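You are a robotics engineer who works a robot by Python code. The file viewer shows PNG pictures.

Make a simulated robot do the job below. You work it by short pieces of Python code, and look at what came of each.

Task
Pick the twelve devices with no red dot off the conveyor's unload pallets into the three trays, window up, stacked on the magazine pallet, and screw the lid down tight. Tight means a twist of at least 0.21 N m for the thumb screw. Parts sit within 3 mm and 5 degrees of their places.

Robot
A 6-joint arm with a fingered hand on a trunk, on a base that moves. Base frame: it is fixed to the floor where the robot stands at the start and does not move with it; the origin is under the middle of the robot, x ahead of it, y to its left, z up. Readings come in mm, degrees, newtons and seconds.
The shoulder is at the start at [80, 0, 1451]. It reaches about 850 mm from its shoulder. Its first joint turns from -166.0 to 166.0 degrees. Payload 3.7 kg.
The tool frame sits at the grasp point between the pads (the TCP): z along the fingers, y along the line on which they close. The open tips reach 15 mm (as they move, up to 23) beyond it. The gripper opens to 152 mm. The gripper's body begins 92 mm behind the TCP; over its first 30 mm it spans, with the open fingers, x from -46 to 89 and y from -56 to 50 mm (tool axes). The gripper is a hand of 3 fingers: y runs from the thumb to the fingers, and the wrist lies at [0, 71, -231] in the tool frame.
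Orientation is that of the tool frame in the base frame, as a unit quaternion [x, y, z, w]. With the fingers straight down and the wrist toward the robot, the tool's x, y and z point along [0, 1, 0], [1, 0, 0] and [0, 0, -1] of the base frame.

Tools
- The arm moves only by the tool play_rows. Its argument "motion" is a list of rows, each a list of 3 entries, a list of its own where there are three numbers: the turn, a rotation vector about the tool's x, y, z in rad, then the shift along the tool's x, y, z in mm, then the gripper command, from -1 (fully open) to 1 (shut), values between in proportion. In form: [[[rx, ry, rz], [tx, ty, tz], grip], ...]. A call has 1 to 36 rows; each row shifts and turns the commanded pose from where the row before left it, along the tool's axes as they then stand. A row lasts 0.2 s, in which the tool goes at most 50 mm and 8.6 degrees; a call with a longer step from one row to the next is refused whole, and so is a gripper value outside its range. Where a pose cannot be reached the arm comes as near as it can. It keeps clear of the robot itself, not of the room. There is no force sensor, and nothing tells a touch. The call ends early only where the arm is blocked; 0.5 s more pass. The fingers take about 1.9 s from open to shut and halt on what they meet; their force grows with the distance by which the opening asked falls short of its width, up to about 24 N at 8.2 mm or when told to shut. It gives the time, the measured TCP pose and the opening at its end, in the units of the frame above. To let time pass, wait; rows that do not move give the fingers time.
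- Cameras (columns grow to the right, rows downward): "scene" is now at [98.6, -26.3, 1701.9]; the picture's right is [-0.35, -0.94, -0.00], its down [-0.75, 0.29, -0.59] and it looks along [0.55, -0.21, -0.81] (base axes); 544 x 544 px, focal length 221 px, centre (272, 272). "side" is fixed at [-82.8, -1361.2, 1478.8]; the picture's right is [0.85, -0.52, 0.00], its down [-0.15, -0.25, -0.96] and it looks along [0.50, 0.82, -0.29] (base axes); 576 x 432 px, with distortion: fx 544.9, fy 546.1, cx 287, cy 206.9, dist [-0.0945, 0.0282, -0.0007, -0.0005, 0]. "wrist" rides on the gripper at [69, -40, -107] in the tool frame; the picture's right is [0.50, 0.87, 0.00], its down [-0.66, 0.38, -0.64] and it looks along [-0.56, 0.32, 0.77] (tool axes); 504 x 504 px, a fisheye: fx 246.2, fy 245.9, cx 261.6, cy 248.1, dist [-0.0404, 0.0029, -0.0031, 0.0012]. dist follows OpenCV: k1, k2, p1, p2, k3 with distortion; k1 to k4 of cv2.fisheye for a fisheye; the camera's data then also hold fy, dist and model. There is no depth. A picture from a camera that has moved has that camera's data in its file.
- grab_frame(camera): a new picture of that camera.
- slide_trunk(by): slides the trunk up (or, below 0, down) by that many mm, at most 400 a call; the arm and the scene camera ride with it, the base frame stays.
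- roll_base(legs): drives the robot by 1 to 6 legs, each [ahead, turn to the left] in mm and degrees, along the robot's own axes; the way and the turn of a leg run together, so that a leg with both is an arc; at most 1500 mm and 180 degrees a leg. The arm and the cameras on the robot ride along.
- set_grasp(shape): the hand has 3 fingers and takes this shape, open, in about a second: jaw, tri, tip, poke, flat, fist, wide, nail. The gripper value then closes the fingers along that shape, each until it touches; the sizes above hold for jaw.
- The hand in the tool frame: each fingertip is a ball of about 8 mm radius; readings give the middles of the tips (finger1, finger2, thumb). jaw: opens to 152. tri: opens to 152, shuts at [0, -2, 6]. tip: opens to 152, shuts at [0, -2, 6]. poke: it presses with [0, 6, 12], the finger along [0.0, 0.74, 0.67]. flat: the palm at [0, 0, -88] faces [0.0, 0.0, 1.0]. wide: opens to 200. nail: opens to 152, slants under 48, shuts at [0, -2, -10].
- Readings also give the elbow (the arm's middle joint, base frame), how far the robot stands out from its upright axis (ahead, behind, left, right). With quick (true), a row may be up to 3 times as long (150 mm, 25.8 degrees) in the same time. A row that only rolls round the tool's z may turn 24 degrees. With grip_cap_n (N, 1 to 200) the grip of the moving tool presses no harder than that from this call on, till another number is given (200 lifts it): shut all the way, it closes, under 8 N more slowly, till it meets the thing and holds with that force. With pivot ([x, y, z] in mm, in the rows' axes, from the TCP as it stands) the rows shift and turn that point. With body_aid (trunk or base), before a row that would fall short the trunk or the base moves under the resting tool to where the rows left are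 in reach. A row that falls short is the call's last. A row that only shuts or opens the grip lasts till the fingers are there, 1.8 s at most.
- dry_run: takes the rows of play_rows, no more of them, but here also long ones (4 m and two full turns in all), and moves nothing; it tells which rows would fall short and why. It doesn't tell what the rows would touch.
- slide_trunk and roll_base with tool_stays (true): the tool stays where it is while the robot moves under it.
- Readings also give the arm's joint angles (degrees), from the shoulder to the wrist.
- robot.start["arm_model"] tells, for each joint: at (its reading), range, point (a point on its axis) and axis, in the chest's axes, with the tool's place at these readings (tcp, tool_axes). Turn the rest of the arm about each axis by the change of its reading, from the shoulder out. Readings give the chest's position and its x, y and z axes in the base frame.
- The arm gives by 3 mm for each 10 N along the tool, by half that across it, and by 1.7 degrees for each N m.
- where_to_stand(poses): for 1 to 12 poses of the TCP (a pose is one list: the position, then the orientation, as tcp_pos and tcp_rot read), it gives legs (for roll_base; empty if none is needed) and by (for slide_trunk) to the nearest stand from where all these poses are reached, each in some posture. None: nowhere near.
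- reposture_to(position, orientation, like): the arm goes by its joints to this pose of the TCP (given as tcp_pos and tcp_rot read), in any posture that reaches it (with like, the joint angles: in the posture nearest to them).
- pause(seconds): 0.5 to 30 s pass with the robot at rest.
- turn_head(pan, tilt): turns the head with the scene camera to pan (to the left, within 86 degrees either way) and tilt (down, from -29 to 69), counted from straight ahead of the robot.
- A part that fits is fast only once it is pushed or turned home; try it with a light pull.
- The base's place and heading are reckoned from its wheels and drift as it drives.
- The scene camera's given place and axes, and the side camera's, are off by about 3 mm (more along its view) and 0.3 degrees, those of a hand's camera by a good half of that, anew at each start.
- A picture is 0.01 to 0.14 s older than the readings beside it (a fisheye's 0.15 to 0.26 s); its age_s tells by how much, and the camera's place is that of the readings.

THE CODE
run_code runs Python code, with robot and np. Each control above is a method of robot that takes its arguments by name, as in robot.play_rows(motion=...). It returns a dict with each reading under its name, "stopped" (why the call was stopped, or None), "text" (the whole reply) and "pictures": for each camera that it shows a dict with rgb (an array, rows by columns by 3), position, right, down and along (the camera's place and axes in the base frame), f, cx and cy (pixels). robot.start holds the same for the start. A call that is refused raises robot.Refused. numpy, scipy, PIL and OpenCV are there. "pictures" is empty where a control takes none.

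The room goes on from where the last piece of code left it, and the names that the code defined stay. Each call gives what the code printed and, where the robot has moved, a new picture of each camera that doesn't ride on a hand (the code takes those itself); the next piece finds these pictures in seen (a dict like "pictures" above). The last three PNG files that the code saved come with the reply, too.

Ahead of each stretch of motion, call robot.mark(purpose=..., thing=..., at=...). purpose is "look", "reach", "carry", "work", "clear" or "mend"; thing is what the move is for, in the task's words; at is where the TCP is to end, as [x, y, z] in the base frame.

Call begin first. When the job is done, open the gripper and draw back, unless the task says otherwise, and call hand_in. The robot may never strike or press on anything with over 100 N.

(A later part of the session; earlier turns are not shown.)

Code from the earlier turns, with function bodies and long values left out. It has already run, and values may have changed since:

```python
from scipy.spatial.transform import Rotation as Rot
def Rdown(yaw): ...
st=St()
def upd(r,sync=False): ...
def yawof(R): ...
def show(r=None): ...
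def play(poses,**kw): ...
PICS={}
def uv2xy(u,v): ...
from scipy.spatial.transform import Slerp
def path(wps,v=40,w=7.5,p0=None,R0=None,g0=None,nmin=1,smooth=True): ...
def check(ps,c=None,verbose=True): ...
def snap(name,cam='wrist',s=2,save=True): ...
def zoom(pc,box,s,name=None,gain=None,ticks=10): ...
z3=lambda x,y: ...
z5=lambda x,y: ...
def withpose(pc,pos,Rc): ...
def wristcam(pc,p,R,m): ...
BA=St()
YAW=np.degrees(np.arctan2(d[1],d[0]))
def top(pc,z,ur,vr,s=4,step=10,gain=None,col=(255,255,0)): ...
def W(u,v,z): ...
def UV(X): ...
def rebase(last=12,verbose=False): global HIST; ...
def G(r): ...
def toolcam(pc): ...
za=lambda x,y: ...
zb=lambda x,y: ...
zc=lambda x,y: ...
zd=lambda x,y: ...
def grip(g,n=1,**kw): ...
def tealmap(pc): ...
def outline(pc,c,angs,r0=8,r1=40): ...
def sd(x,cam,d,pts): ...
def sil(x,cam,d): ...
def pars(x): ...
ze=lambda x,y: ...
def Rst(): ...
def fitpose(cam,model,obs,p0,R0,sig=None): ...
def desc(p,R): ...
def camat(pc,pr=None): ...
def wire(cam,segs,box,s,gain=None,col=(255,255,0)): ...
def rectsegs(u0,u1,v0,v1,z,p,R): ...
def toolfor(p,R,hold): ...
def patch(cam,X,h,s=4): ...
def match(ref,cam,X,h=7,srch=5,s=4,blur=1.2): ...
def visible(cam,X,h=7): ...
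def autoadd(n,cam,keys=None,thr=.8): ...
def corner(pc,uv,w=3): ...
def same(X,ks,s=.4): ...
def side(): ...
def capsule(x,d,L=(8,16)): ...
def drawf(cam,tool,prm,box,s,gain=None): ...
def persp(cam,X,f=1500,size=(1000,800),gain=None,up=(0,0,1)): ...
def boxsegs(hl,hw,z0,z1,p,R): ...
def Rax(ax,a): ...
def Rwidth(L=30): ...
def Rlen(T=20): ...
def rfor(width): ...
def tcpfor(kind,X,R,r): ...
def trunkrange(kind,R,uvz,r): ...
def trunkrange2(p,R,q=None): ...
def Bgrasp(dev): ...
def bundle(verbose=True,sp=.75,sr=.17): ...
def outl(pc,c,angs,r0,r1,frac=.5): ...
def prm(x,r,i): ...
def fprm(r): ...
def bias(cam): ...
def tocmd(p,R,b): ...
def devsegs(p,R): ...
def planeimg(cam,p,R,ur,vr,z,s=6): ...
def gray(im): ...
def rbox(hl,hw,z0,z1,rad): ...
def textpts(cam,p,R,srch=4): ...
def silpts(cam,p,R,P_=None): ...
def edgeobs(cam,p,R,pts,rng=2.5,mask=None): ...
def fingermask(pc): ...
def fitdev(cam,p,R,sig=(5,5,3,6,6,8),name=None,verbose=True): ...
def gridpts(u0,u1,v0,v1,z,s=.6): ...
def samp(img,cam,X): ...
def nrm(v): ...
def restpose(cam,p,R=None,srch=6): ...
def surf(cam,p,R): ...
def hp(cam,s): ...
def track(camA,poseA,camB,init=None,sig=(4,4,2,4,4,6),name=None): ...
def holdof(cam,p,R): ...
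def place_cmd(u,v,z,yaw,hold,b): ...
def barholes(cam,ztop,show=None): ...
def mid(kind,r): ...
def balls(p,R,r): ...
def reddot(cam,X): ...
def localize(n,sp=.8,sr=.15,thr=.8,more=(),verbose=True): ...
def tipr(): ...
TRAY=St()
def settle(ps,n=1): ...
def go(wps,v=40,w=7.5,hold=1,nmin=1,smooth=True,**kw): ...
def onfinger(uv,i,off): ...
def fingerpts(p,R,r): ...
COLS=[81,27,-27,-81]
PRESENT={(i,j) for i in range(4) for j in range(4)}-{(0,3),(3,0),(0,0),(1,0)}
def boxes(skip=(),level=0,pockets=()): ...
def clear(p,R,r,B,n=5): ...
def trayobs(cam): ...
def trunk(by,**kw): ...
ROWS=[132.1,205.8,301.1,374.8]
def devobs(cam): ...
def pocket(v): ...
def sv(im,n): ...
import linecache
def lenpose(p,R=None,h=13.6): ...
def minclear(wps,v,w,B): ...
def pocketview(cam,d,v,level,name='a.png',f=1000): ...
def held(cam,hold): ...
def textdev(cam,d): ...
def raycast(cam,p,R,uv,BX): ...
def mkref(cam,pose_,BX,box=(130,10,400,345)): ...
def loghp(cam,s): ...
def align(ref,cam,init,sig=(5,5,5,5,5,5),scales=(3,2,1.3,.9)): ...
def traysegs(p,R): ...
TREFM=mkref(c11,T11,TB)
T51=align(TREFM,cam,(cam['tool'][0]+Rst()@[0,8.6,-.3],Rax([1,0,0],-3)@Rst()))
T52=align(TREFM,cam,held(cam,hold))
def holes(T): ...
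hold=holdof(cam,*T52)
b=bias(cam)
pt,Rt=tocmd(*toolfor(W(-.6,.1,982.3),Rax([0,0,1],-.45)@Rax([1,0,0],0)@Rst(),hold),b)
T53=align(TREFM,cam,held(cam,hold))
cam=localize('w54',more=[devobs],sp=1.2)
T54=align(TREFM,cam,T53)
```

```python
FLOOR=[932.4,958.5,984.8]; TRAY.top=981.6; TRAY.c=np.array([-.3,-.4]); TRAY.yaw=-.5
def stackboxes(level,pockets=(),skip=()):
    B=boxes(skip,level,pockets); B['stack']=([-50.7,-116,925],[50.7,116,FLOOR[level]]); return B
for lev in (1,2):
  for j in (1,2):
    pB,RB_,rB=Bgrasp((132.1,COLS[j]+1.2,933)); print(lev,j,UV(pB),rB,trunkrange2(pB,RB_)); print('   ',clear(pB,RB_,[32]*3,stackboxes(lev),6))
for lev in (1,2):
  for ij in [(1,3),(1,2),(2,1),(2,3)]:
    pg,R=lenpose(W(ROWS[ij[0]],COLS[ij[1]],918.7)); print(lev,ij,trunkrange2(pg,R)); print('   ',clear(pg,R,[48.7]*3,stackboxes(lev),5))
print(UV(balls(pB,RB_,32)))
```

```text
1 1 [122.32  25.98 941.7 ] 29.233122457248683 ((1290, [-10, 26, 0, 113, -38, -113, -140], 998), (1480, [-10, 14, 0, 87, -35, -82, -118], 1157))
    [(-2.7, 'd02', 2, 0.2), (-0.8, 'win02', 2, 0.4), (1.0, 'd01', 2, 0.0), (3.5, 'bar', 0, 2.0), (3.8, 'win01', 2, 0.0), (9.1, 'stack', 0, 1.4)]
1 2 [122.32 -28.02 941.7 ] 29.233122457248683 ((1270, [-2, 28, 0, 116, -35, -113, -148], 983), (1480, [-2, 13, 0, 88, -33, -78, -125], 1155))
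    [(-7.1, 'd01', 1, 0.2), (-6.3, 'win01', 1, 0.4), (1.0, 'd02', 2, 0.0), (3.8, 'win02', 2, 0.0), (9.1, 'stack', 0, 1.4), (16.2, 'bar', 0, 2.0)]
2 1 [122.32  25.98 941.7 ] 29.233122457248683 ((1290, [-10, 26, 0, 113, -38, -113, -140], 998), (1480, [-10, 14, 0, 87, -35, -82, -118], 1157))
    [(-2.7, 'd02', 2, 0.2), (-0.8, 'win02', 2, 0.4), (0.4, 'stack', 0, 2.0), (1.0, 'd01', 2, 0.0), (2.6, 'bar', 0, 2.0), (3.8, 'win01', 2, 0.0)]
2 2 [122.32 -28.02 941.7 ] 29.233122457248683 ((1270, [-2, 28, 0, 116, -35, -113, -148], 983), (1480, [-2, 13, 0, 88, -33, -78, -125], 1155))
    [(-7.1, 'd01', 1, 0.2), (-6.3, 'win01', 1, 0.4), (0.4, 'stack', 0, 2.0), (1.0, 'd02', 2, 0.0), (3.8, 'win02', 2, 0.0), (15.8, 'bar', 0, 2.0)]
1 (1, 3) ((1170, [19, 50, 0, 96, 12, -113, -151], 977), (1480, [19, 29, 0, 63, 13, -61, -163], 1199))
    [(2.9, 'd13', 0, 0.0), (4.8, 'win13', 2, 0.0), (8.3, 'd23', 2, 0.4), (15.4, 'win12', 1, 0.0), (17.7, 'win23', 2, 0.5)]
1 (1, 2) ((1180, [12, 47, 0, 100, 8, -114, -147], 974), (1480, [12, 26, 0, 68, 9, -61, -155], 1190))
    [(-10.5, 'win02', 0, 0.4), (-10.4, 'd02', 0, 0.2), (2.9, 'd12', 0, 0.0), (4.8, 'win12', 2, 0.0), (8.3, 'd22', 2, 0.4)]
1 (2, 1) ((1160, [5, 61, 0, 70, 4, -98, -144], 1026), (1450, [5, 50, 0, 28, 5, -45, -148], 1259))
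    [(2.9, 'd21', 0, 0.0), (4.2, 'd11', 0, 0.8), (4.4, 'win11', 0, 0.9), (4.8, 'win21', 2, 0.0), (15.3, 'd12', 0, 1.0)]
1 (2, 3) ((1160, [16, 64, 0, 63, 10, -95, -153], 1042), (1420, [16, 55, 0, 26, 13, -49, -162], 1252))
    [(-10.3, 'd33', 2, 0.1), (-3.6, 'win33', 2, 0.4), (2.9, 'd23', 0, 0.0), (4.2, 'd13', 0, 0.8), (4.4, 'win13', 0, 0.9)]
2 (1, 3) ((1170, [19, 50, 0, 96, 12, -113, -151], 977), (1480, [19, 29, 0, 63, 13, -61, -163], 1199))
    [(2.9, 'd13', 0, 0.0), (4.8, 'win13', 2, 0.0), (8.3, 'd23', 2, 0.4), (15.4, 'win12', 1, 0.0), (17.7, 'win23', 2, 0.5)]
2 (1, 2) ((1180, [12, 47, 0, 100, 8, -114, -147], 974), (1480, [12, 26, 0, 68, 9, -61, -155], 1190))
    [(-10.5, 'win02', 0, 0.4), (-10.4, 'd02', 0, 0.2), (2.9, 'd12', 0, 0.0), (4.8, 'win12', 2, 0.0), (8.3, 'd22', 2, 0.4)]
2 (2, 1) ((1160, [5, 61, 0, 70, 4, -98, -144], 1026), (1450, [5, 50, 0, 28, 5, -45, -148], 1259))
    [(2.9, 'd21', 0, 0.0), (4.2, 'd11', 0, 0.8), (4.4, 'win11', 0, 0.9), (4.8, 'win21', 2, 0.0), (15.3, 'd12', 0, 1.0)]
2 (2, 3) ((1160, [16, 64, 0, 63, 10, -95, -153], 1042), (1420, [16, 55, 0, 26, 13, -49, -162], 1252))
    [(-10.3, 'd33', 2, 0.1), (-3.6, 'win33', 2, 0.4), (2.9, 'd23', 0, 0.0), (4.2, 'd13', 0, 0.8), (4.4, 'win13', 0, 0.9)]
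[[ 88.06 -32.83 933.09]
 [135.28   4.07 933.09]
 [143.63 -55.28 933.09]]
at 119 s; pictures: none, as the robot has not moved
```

```python
pB,RB_,rB=Bgrasp((132.1,COLS[1]+1.2,933))
p=st.p.copy(); wps=[(p+[0,0,14],None,G(32)),(p+Rst()@[14,3,30],None,None),(W(85,18,1010),Rdown(134+YAW),None),(pB+[0,0,42],RB_,None),(pB+[0,0,20],RB_,None)]; v=[12,20,35,30,14]
print(minclear(wps,v,7.5,stackboxes(1)))
ps=path(wps,v,7.5); print([clear(p_,R_,[32]*3,stackboxes(1),1)[0][:2] for p_,R_,g_ in ps])
robot.mark(purpose='reach',thing='device with no red dot',at=pB.tolist())
go(wps,v); tipr(); snap('w55'); cam=localize('w55',more=[devobs],sp=1.2); d0=restpose(cam,W(ROWS[0],COLS[1],918.7)); dn=restpose(cam,W(ROWS[0],COLS[2],918.7)); print(UV(balls(*cam['tool'],32)))
```

```text
((3.0, 'bar', 0, 0.0), 1)
[(2.4, 'bar'), (3.0, 'bar'), (11.2, 'bar'), (9.5, 'bar'), (9.5, 'bar'), (17.0, 'bar'), (15.8, 'bar'), (12.0, 'bar'), (8.2, 'win02')]
rows 10 maxerr 0.0 qmin [ -10.   -6.    0.   98.  -35. -100. -154.] qmax [   0.   17.    0.  133.  -16.  -91. -125.] lowest elbow [ 162. -373. 1093.]
t 121.7 tcp [ 580.4 -391.6  961.4] yaw 123.0 z [-0.01  0.   -1.  ] err [ 1.57 -1.15 -0.3 ] [0.15 0.28 0.13] gap 48.9 stop None
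  q [-9.5, 16.0, 0.0, 97.8, -34.8, -92.5, -125.3] chest [82.6, -368.3, 1436.5] tips [[27.7, 15.5, 6.2], [-28.0, 16.5, 5.5], [0.0, -32.0, 5.7]]
   t 121.7 gap 48.9 r [31.74 32.5  32.  ] z [6.2 5.5 5.7]
w55 loc [-0.38  0.96 -0.45 -0.09 -0.1   0.15] [('labFR', 0.1), ('labFR2', 0.2), ('R2', 0.1), ('01', 0.3), ('01', 0.3), ('02', 0.2), ('02', 0.1), ('12', 0.3), ('12', 0.2), ('13', 0.3), ('13', 0.3)] tool-cmd [ 1.19 -0.19 -0.75] [0.07 0.18 0.28]
rest uvz [132.23  27.14 918.7 ] rot(u,v,z) [ 0.    0.   -0.05] ncc 0.95 seen 1.00
rest uvz [132.22 -27.06 918.7 ] rot(u,v,z) [ 0.    0.   -0.11] ncc 0.92 seen 1.00
[[ 89.26  20.93 952.45]
 [136.3   58.05 952.33]
 [144.93  -1.26 952.25]]
at 122 s; pictures: scene, side, w55.png
```

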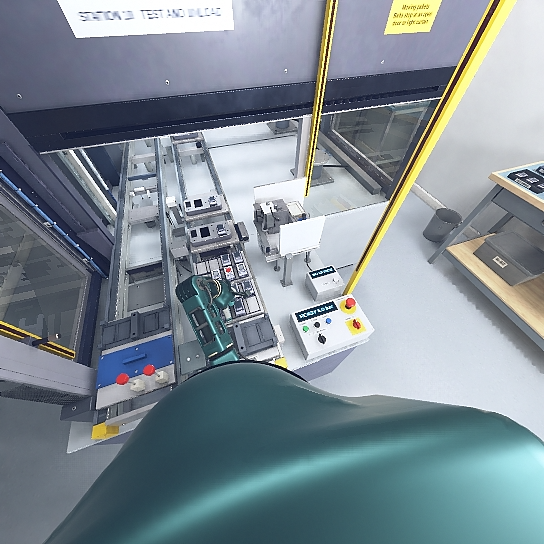

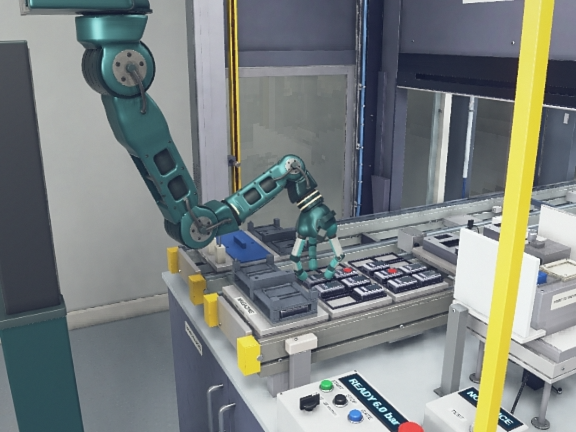

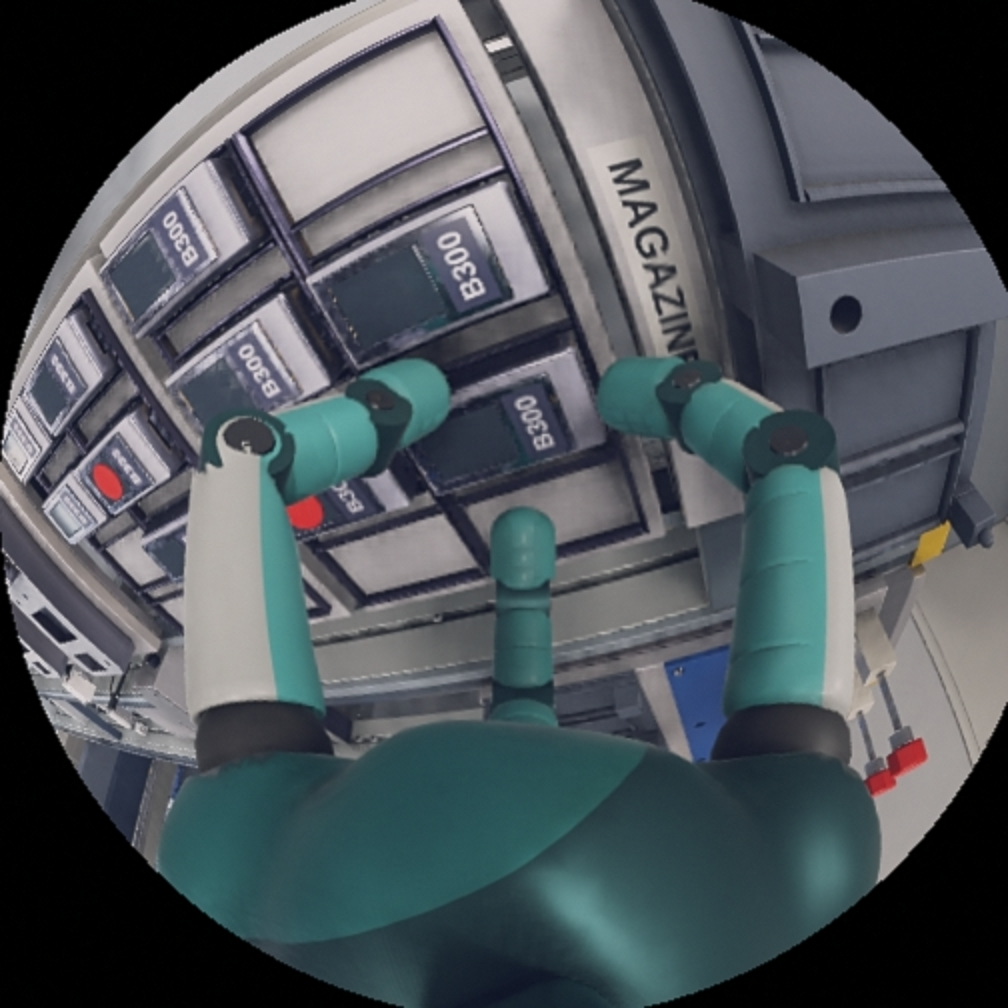

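```python
b=bias(cam); pg=W(123.0,27.5,941.9); pt,Rt=tocmd(pg,RB_,b)
play([(pt+[0,0,d],Rt,st.g) for d in (15,10,6.5,4,2,.7,0,0)]); show(); tipr()
snap('w56'); cam=localize('w56',more=[devobs],sp=1.2); d0=restpose(cam,d0[0]); dn=restpose(cam,dn[0]); print(UV(cam['tool'][0]),UV(balls(*cam['tool'],32)))
```

```text
t 123.3 tcp [ 578.9 -391.1  941.1] yaw 122.4 z [-0.  0. -1.] err [ 0.45 -2.3  -1.55] [ 0.29  0.25 -0.18] gap 49.1 stop None
  q [-9.7, 15.2, 0.0, 94.5, -35.0, -89.7, -122.5] chest [82.4, -368.2, 1436.5] tips [[27.7, 15.5, 6.2], [-28.0, 16.5, 5.5], [0.0, -32.0, 5.7]]
   t 123.3 gap 49.1 r [31.74 32.5  32.  ] z [6.2 5.5 5.7]
w56 loc [ 1.28  1.13 -0.41 -0.11  0.02  0.18] [('labFR', 0.1), ('labFR2', 0.3), ('R2', 0.1), ('01', 0.2), ('01', 0.3), ('02', 0.1), ('02', 0.1), ('11', 0.4), ('11', 0.3), ('12', 0.2), ('13', 0.4), ('13', 0.5)] tool-cmd [ 1.73 -1.16 -1.96] [0.18 0.26 0.  ]
rest uvz [132.2   27.15 918.7 ] rot(u,v,z) [0.   0.   0.04] ncc 0.96 seen 1.00
rest uvz [132.18 -27.03 918.7 ] rot(u,v,z) [ 0.    0.   -0.03] ncc 0.94 seen 1.00
[123.63  26.58 940.69] [[ 89.33  21.95 932.13]
 [136.73  58.62 932.12]
 [144.79  -0.77 932.  ]]
at 123 s; pictures: scene, side, w56.png
```

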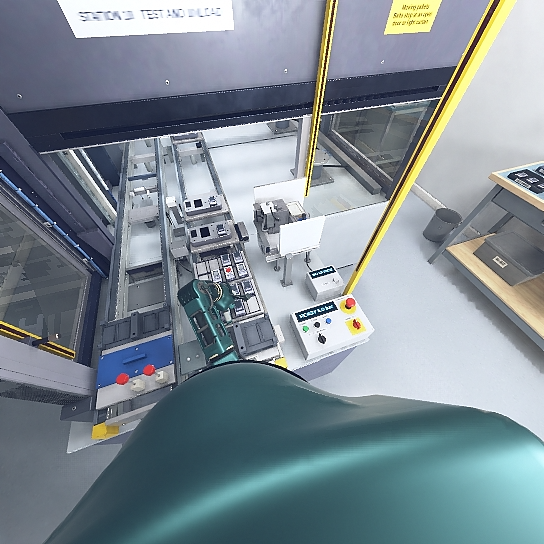

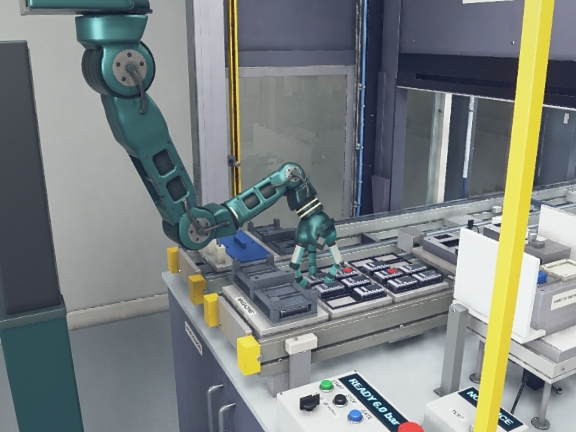

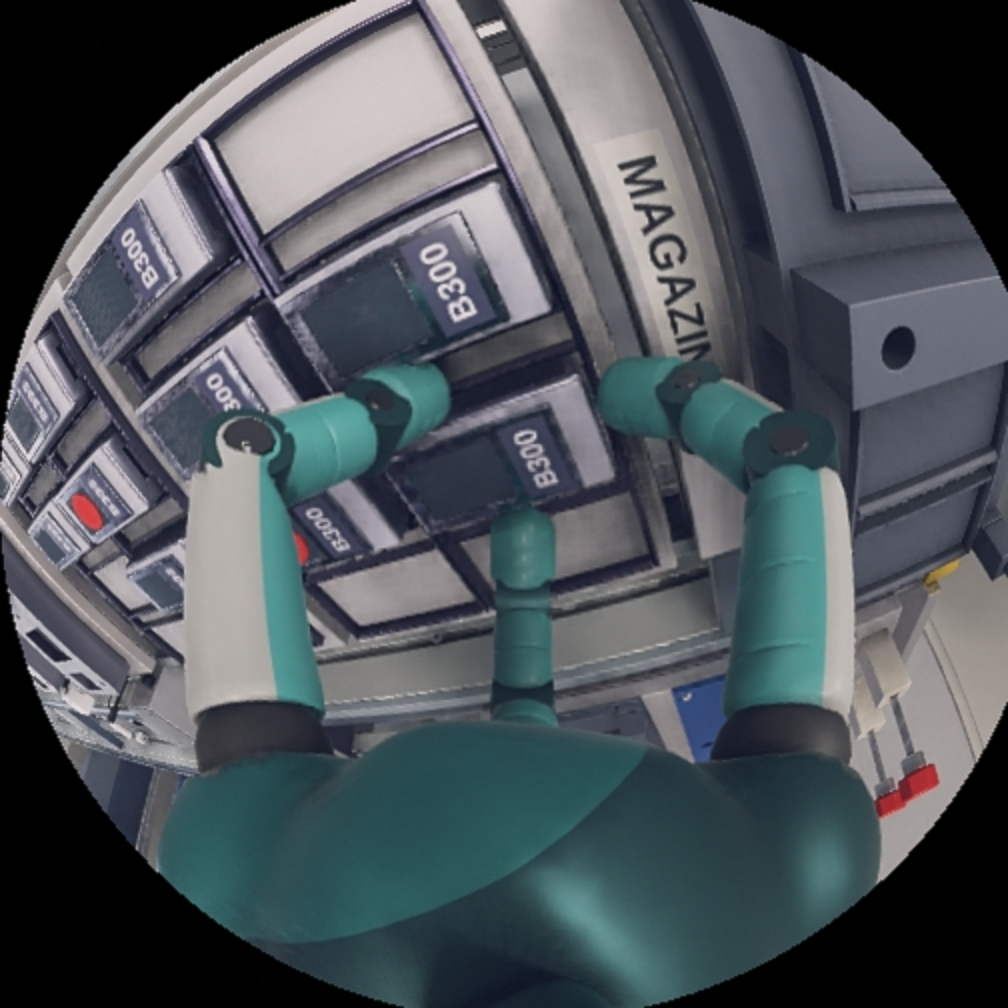

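```python
grip(G(25),2,grip_cap_n=10); tipr(); snap('w57',save=False); cam=localize('w57',more=[devobs],sp=1.2); d1=track(BA.cam['w56'],d0,cam,init=d0,sig=(1.5,2,1,2,2,2))
T=np.linalg.norm(np.array(st.r['fingertips'])[:,:2],axis=1)
if T.max()<30.3:
    PRESENT.discard((0,1))
    robot.mark(purpose='carry',thing='device with no red dot',at=W(-17,93,983).tolist())
    p=st.p.copy(); play([(p+[0,0,d],st.R,st.g) for d in (2,6,13,24,38,50,56,56)]); show(); tipr(); snap('w58'); cam=localize('w58',more=[devobs,trayobs],sp=1.2)
    d2=track(BA.cam['w57'],d1,cam,name='a.png'); print(textdev(cam,d2))
```

```text
t 124.5 tcp [ 577.9 -390.9  941.1] yaw 122.3 z [-0.01  0.   -1.  ] err [-0.55 -2.1  -1.55] [ 0.22  0.47 -0.32] gap 43.1 stop None
  q [-9.7, 15.2, 0.0, 94.5, -35.1, -89.7, -122.4] chest [81.9, -368.3, 1436.5] tips [[23.4, 13.8, 6.4], [-23.3, 13.8, 6.7], [0.8, -28.5, 4.7]]
   t 124.5 gap 43.1 r [27.17 27.08 28.51] z [6.4 6.7 4.7]
w57 loc [ 1.23  0.75 -1.44 -0.11 -0.11  0.26] [('labFR', 0.1), ('labFR2', 0.3), ('R2', 0.1), ('01', 1.5), ('01', 1.8), ('02', 0.1), ('02', 0.0), ('11', 0.5), ('11', 0.5), ('12', 0.3), ('13', 0.4), ('13', 0.5)] tool-cmd [ 0.68 -1.35 -2.99] [ 0.11  0.36 -0.07]
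held uvz [132.6   27.65 918.55] rot(u,v,z) [-1.25  0.3   0.59] moved in hand [ 0.47  0.79 -0.15 -1.25  0.3   0.55] ncc 0.93
t 126.6 tcp [ 579.4 -389.4  999.1] yaw 122.4 z [-0.    0.01 -1.  ] err [ 0.95 -0.6   0.45] [ 0.36  0.39 -0.18] gap 39.5 stop None
  q [-9.7, 18.2, 0.0, 102.9, -35.5, -98.9, -129.1] chest [82.5, -368.1, 1436.5] tips [[19.4, 10.7, 3.9], [-19.8, 12.3, 3.4], [0.3, -24.6, 5.0]]
   t 126.6 gap 39.5 r [22.16 23.31 24.6 ] z [3.9 3.4 5. ]
w58 loc [ 1.29 -0.55 -1.83 -0.26  0.08  0.07] [('labFR', 0.6), ('labFR2', 0.4), ('labFL', 0.2), ('R2', 0.2), ('02', 0.4), ('02', 0.3), ('12', 0.1), ('12', 0.1), ('13', 0.3), ('13', 0.4), ('TF', 0.4), ('TN', 0.5)] tool-cmd [ 2.24 -1.15 -1.38] [ 0.1   0.47 -0.11]
held uvz [138.37  27.24 973.04] rot(u,v,z) [-3.4   6.75  4.74] moved in hand [ 5.68 -0.19 -3.21 -2.15  6.37  4.13] ncc 0.76
[[0.12, 0.51, 0.94], [-0.04, -0.07, 0.95]]
at 127 s; pictures: scene, side, w58.png, a.png
```

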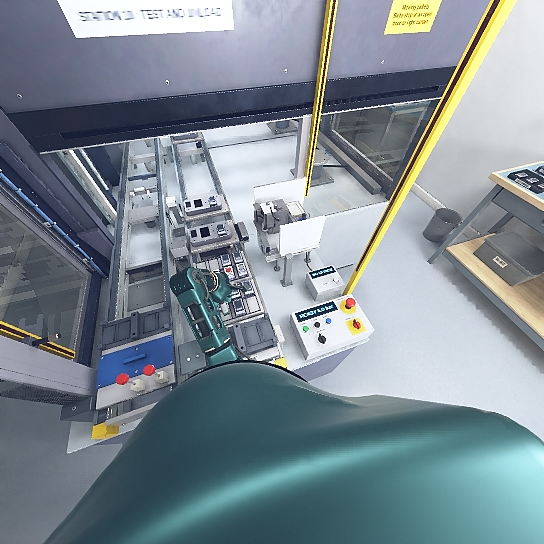

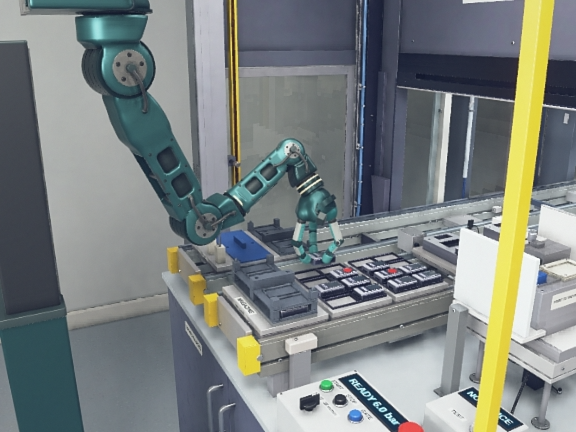

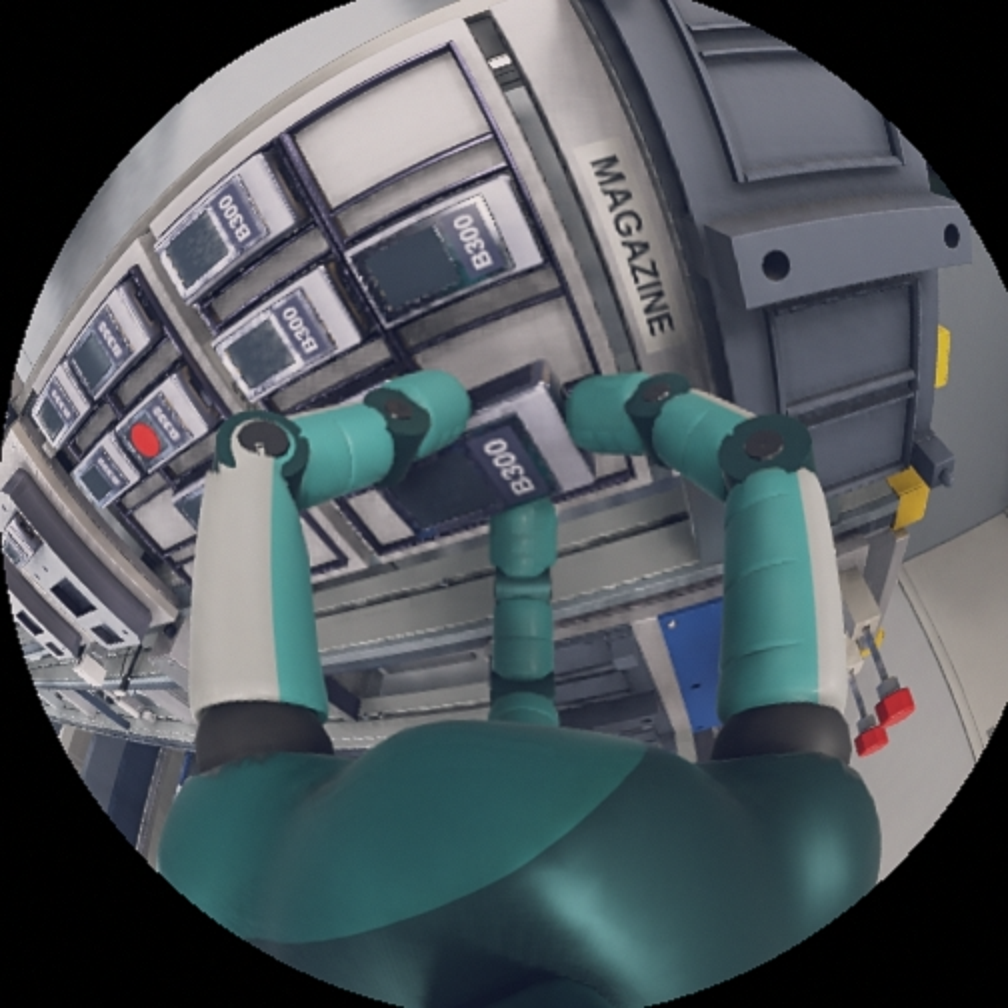

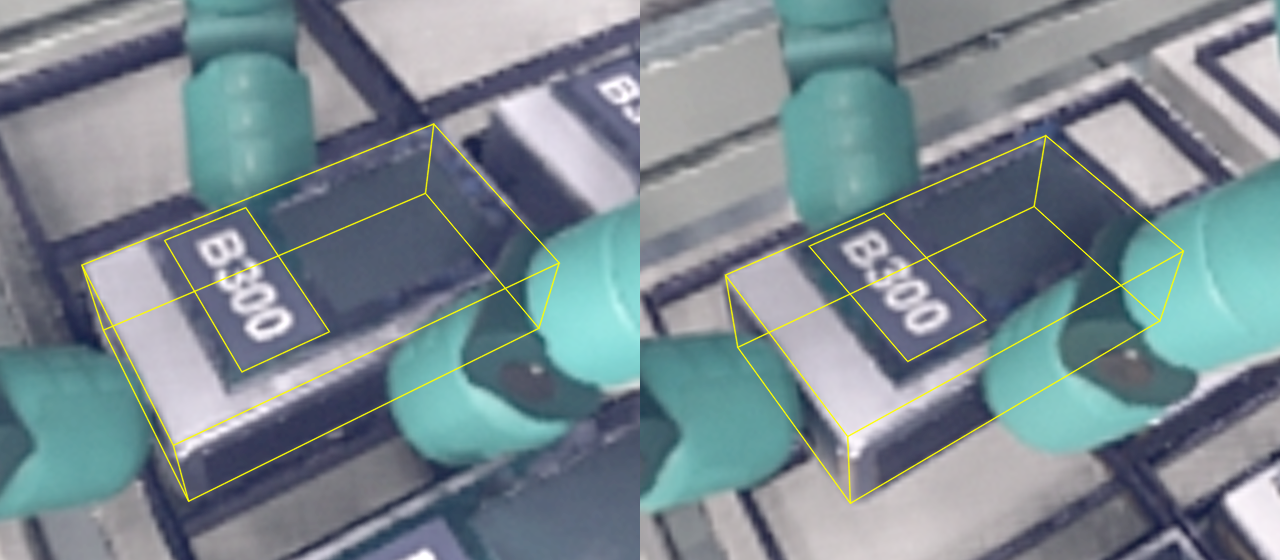

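```python
r=robot.grab_frame(camera='wrist'); print({k:v for k,v in r.items() if k in('time_s','fingertips','finger_gap')})
snap('w59',save=False); cam=localize('w59',more=[devobs,trayobs],sp=1.2); d3=track(BA.cam['w58'],d2,cam,name='a.png'); print(textdev(cam,d3))
sd_=side(); zoom(sd_,(285,230,350,280),16,'b.png');
V=persp(cam,d3[0]+[0,0,10],1500,(1100,800),(10,210)); sv(V['rgb'],'c.png')
```

```text
{}
w59 loc [ 1.29 -0.55 -1.83 -0.26  0.09  0.07] [('labFR', 0.6), ('labFR2', 0.4), ('labFL', 0.2), ('R2', 0.2), ('02', 0.4), ('02', 0.3), ('12', 0.1), ('12', 0.1), ('13', 0.3), ('13', 0.4), ('TF', 0.4), ('TN', 0.5)] tool-cmd [ 2.24 -1.15 -1.38] [ 0.1   0.47 -0.11]
held uvz [138.37  27.24 973.03] rot(u,v,z) [-3.4   6.76  4.74] moved in hand [-0.    0.01 -0.01  0.    0.01  0.  ] ncc 1.00
[[0.12, 0.51, 0.94], [-0.04, -0.07, 0.95]]
at 127 s; pictures: a.png, b.png, c.png
```

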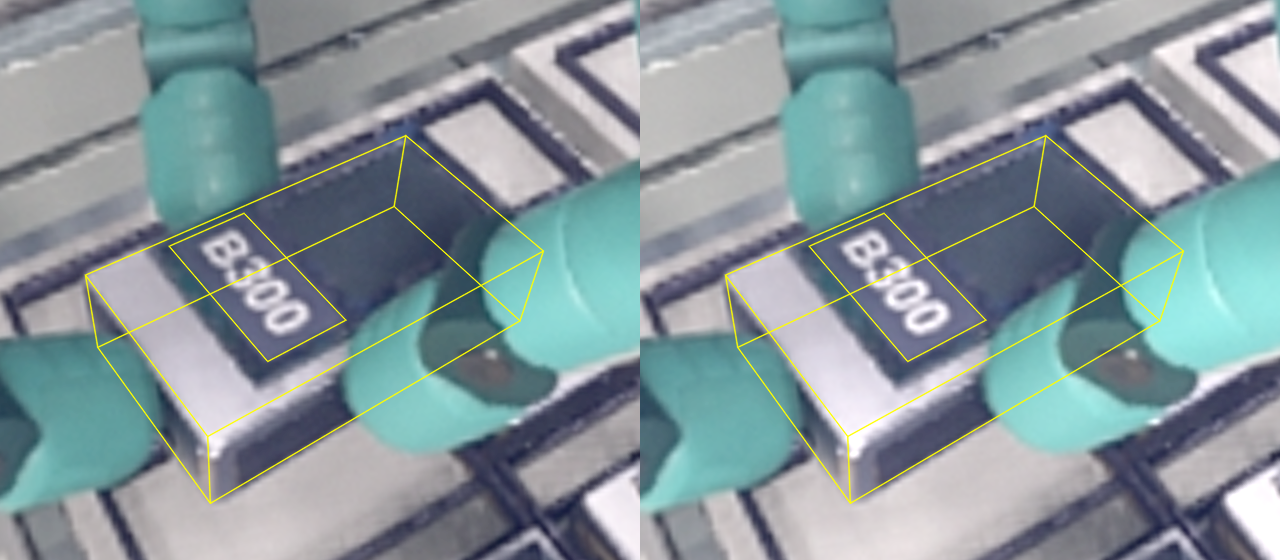

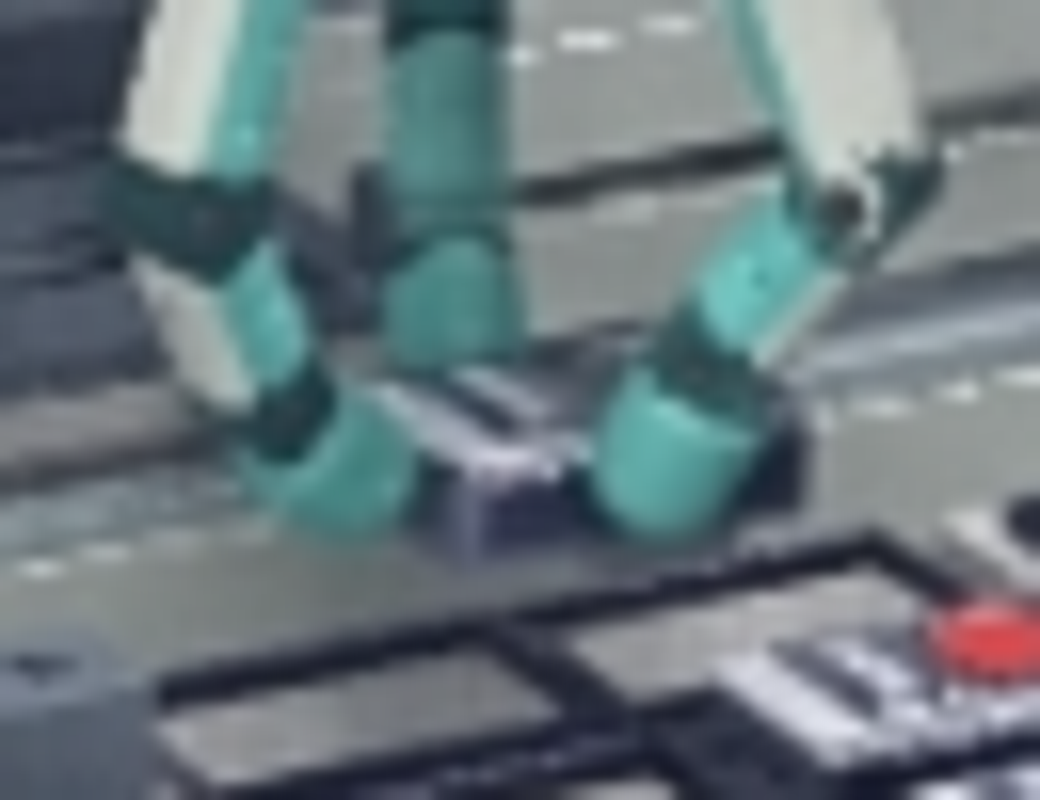

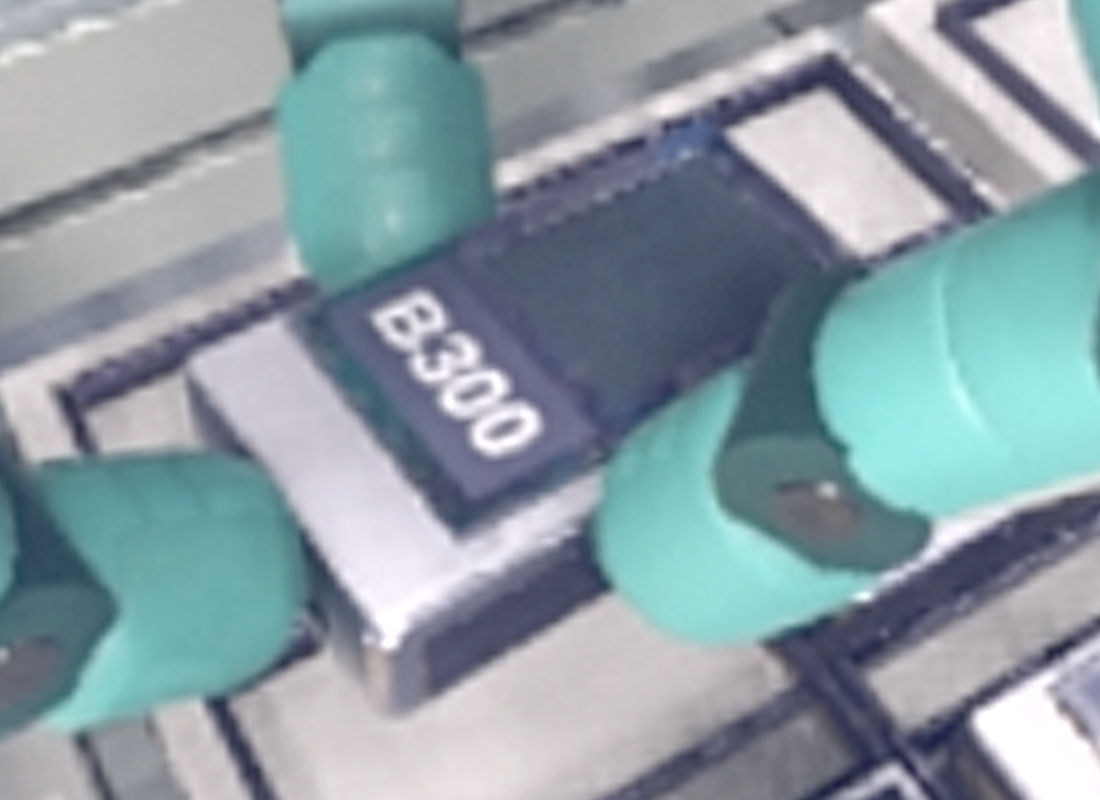

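```python
sv(np.vstack([np.hstack([zoom(PICS[n],(170,170,350,310),3.5,gain=(10,200)) for n in ns]) for ns in (('w15','w16'),('w57','w58'),('w17','w18'))]),'a.png')
for n in ('w15','w16','w17','w18','w57','w58'): print(n,PICS[n]['r']['finger_gap'],PICS[n]['r']['fingertips'])
```

```text
Traceback (most recent call last):
  File "code105", line 1, in <module>
    sv(np.vstack([np.hstack([zoom(PICS[n],(170,170,350,310),3.5,gain=(10,200)) for n in ns]) for ns in (('w15','w16'),('w57','w58'),('w17','w18'))]),'a.png')
                             ~~~~^^^^^^^^^^^^^^^^^^^^^^^^^^^^^^^^^^^^^^^^^^^^^
  File "code14", line 4, in zoom
    im=np.array(Image.fromarray(pc['rgb']).crop(box).resize(((box[2]-box[0])*s,(box[3]-box[1])*s),Image.BICUBIC))
                ~~~~~~~~~~~~~~~~~~~~~~~~~~~~~~~~~~~~~~~~~~~^^^^^^^^^^^^^^^^^^^^^^^^^^^^^^^^^^^^^^^^^^^^^^^^^^^^^
TypeError: 'float' object cannot be interpreted as an integer
at 127 s; pictures: none, as the robot has not moved
```

```python
sv(np.vstack([np.hstack([zoom(PICS[n],(170,175,350,285),4,gain=(10,200)) for n in ns]) for ns in (('w15','w16'),('w57','w58'),('w17','w18'))]),'a.png')
for n in ('w15','w16','w17','w18','w57','w58'): print(n,PICS[n]['r']['finger_gap'],PICS[n]['r']['fingertips'])
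```

```text
w15 42.0 [[24.2, 14.5, 6.1], [-23.9, 13.7, 6.2], [-0.5, -29.1, 5.7]]
w16 40.9 [[18.4, 10.6, 4.2], [-23.2, 12.8, 5.6], [-0.1, -26.1, 4.6]]
w17 40.9 [[20.6, 11.5, 5.4], [-23.0, 14.6, 5.3], [-0.1, -26.1, 4.6]]
w18 40.8 [[20.5, 12.2, 5.2], [-22.8, 13.0, 4.6], [-0.1, -26.1, 4.6]]
w57 43.1 [[23.4, 13.8, 6.4], [-23.3, 13.8, 6.7], [0.8, -28.5, 4.7]]
w58 39.5 [[19.4, 10.7, 3.9], [-19.8, 12.3, 3.4], [0.3, -24.6, 5.0]]
at 127 s; pictures: a.png
```

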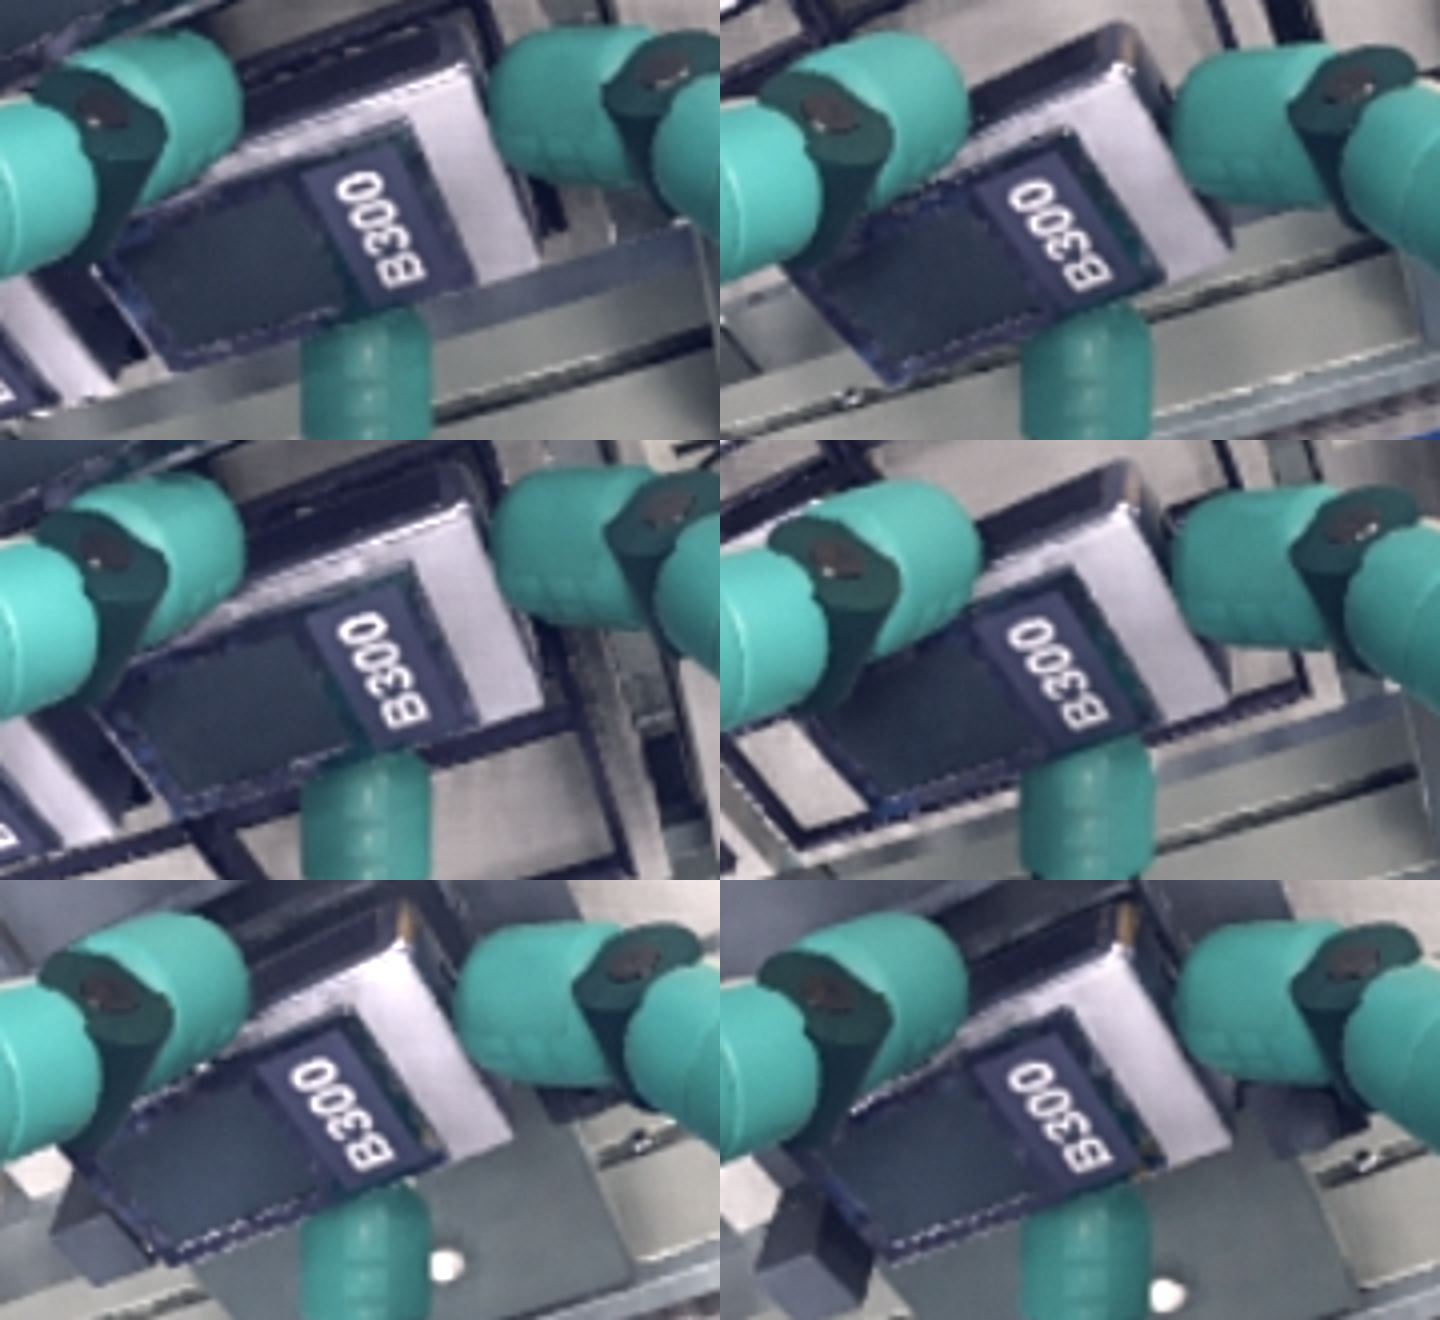

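```python
upd(robot.pause(seconds=.5)); tipr(); snap('w60',save=False); cam=localize('w60',more=[devobs,trayobs],sp=1.2,verbose=False); d3=track(BA.cam['w58'],d2,cam); print(textdev(cam,d3))
```

```text
t 127.1 gap 40.4 r [22.16 23.31 24.7 ] z [3.9 3.4 4.4]
held uvz [138.28  27.02 972.84] rot(u,v,z) [-4.04  6.71  4.82] moved in hand [-0.13 -0.19  0.16 -0.57 -0.1   0.1 ] ncc 0.98
[[0.12, 0.53, 0.93], [-0.05, -0.07, 0.94]]
at 127 s; pictures: scene, side
```

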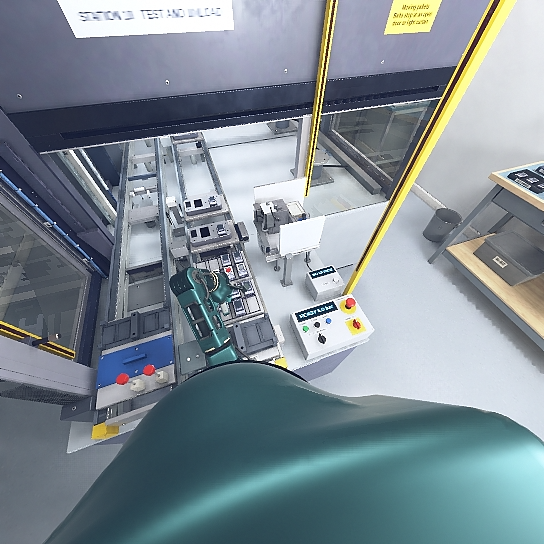

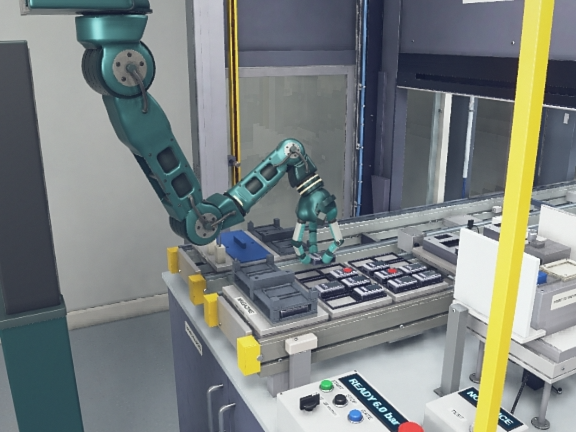

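```python
hold=holdof(cam,*d3); camH=cam; dH=d3; b=(np.array([.8,.3,.3]),np.eye(3))
for yaw,v_ in ((1.4,95.3),(0,95.3)):
    pg,Rg=toolfor(W(*pocket(v_+.4),FLOOR[1]+.8),Rax([0,0,1],yaw)@Rst(),hold); print(UV(pg),yawof(Rg),trunkrange2(pg,Rg)); print(UV(balls(pg,Rg,25))); print(clear(pg,Rg,[23.5,25,26],stackboxes(1)),clear(pg,Rg,[31]*3,stackboxes(1)))
pg,Rg=BA.cam['w18']['tool']; print(UV(balls(pg,Rg,25)),clear(pg,Rg,[23.5,26,26],boxes()))
pt,Rt=place_cmd(*pocket(95.7),FLOOR[1]+7,1.4,hold,b)
wps=[(W(60,66,st.p[2]+8),Slerp([0,1],Rot.from_matrix([st.R,Rt]))(.6).as_matrix(),None),(pt+Rst()@[8,-4,15],Rt,None),(pt,Rt,None)]; v=[30,25,8]
ps=path(wps,v); check(ps); print([clear(p_,R_,[24,25,26],stackboxes(1),1)[0][:3] for p_,R_,g_ in ps]); print([UV(p_+R_@hold[0]).round() for p_,R_,g_ in ps])
```

```text
[-16.31  94.3  981.53] 119.05524235996519 ((1410, [-30, -1, 0, 131, -44, -113, -114], 1068), (1480, [-30, -7, 0, 120, -41, -100, -103], 1137))
[[-42.72  92.95 969.98]
 [ -3.54 119.62 976.23]
 [  0.14  72.04 973.4 ]]
[(-2.3, 'post-11', 0, 0.0), (1.2, 'stack', 0, 0.0), (2.0, 'pin-1', 0, 0.0), (29.1, 'post11', 1, 0.5), (39.3, 'bar', 2, 1.5)] [(-1.7, 'post-11', 0, 0.0), (0.3, 'stack', 0, 0.0), (2.7, 'pin-1', 0, 0.0), (28.3, 'post11', 1, 0.2), (37.6, 'bar', 2, 1.4)]
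[-16.33  94.71 981.53] 117.65524235996517 ((1410, [-30, -1, 0, 131, -45, -114, -113], 1068), (1480, [-30, -6, 0, 120, -41, -102, -101], 1137))
[[-42.76  94.   969.98]
 [ -2.94 119.71 976.23]
 [ -0.43  72.05 973.4 ]]
[(-3.3, 'post-11', 0, 0.0), (1.0, 'pin-1', 0, 0.0), (1.2, 'stack', 0, 0.0), (28.4, 'post11', 1, 0.5), (39.1, 'bar', 2, 1.5)] [(-3.0, 'post-11', 0, 0.0), (0.3, 'stack', 0, 0.0), (1.5, 'pin-1', 0, 0.0), (27.6, 'post11', 1, 0.2), (37.4, 'bar', 2, 1.4)]
[[-44.85  93.26 948.28]
 [ -4.66 119.14 948.77]
 [ -2.36  71.4  949.47]] [(-2.6, 'post-11', 0, 0.4), (1.7, 'pin-1', 0, 0.2), (28.8, 'post11', 1, 0.6), (42.6, 'bar', 2, 1.4), (110.7, 'd02', 2, 2.0)]
rows 9 maxerr 0.0 qmin [ -30.   -3.    0.  106.  -43. -111. -128.] qmax [ -12.   16.    0.  130.  -36. -100. -110.] lowest elbow [ 175. -366. 1094.]
[(28.2, 'bar', 0), (28.3, 'stack', 0), (23.4, 'post11', 1), (7.9, 'post11', 1), (12.9, 'post11', 1), (5.6, 'post-11', 0), (0.6, 'post-11', 0), (-1.7, 'post-11', 0), (-1.9, 'post-11', 0)]
[array([126.,  36., 977.]), array([105.,  50., 981.]), array([ 81.,  64., 984.]), array([ 53.,  76., 983.]), array([ 25.,  85., 982.]), array([  8.,  91., 980.]), array([  3.,  93., 975.]), array([  0.,  95., 969.]), array([ -0.,  95., 965.])]
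at 127 s; pictures: none, as the robot has not moved
```

```python
def place2(u,v,z,yaw,tv,hold,b): return tocmd(*toolfor(W(u,v,z),Rax([0,0,1],yaw)@Rax([0,1,0],tv)@Rst(),hold),b)
pt,Rt=place2(*pocket(95.2),FLOOR[1]+9,1.4,2.5,hold,b)
wps=[(W(60,66,st.p[2]+8),Slerp([0,1],Rot.from_matrix([st.R,Rt]))(.6).as_matrix(),None),(pt+Rst()@[8,-4,13],Rt,None),(pt,Rt,None)]
go(wps,v); tipr(); snap('w61',save=False); cam=localize('w61',more=[devobs,trayobs],sp=1.2); print(barholes(cam,TRAY.top)); d4=track(camH,dH,cam,sig=(2,2,2,3,3,3)); print(textdev(cam,d4),textdev(cam,held(cam,hold)),desc(*held(cam,hold)))
pocketview(cam,d4,95.6,1,f=900)
sv(top(cam,FLOOR[1]+4,(-70,70),(-20,130),6,gain=(20,180)),'b.png')
```

```text
rows 10 maxerr 0.0 qmin [ -29.   -2.    0.  106.  -42. -113. -128.] qmax [ -11.   17.    0.  129.  -36. -101. -113.] lowest elbow [ 186. -362. 1094.]
t 129.6 tcp [ 447.1 -312.6  989.2] yaw 118.9 z [ 0.07  0.06 -1.  ] err [ 0.1  -1.74 -0.94] [-0.05  0.3  -0.11] gap 37.4 stop None
  q [-28.1, -1.6, 0.0, 127.6, -41.8, -111.1, -113.2] chest [82.6, -368.1, 1436.5] tips [[19.4, 10.7, 3.9], [-20.9, 11.9, 5.1], [-0.2, -25.2, 4.5]]
   t 129.6 gap 37.4 r [22.16 24.05 25.2 ] z [3.9 5.1 4.5]
w61 loc [ 0.79  0.41 -0.1  -0.    0.05 -0.02] [('R1', 0.2), ('R2', 0.2), ('TF', 0.3), ('TN', 0.2)] tool-cmd [ 0.89 -1.33 -1.04] [-0.05  0.35 -0.14]
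{'TF': array([37.77, -0.5 ,  0.97]), 'TN': array([-38.43,  -0.17,   0.96])}
held uvz [  2.13  93.32 965.58] rot(u,v,z) [-0.84 -1.82  0.43] moved in hand [ 0.44  0.36 -0.47 -0.7  -4.67 -0.81] ncc 0.79
[[0.08, 0.63, 0.93], [-0.16, -0.11, 0.94]] [[-0.68, -0.0, 0.92], [-1.01, -0.47, 0.93]] uvz [  0.63  93.11 966.06] rot(u,v,z) [-0.11  2.84  1.26]
at 130 s; pictures: scene, side, a.png, b.png
```

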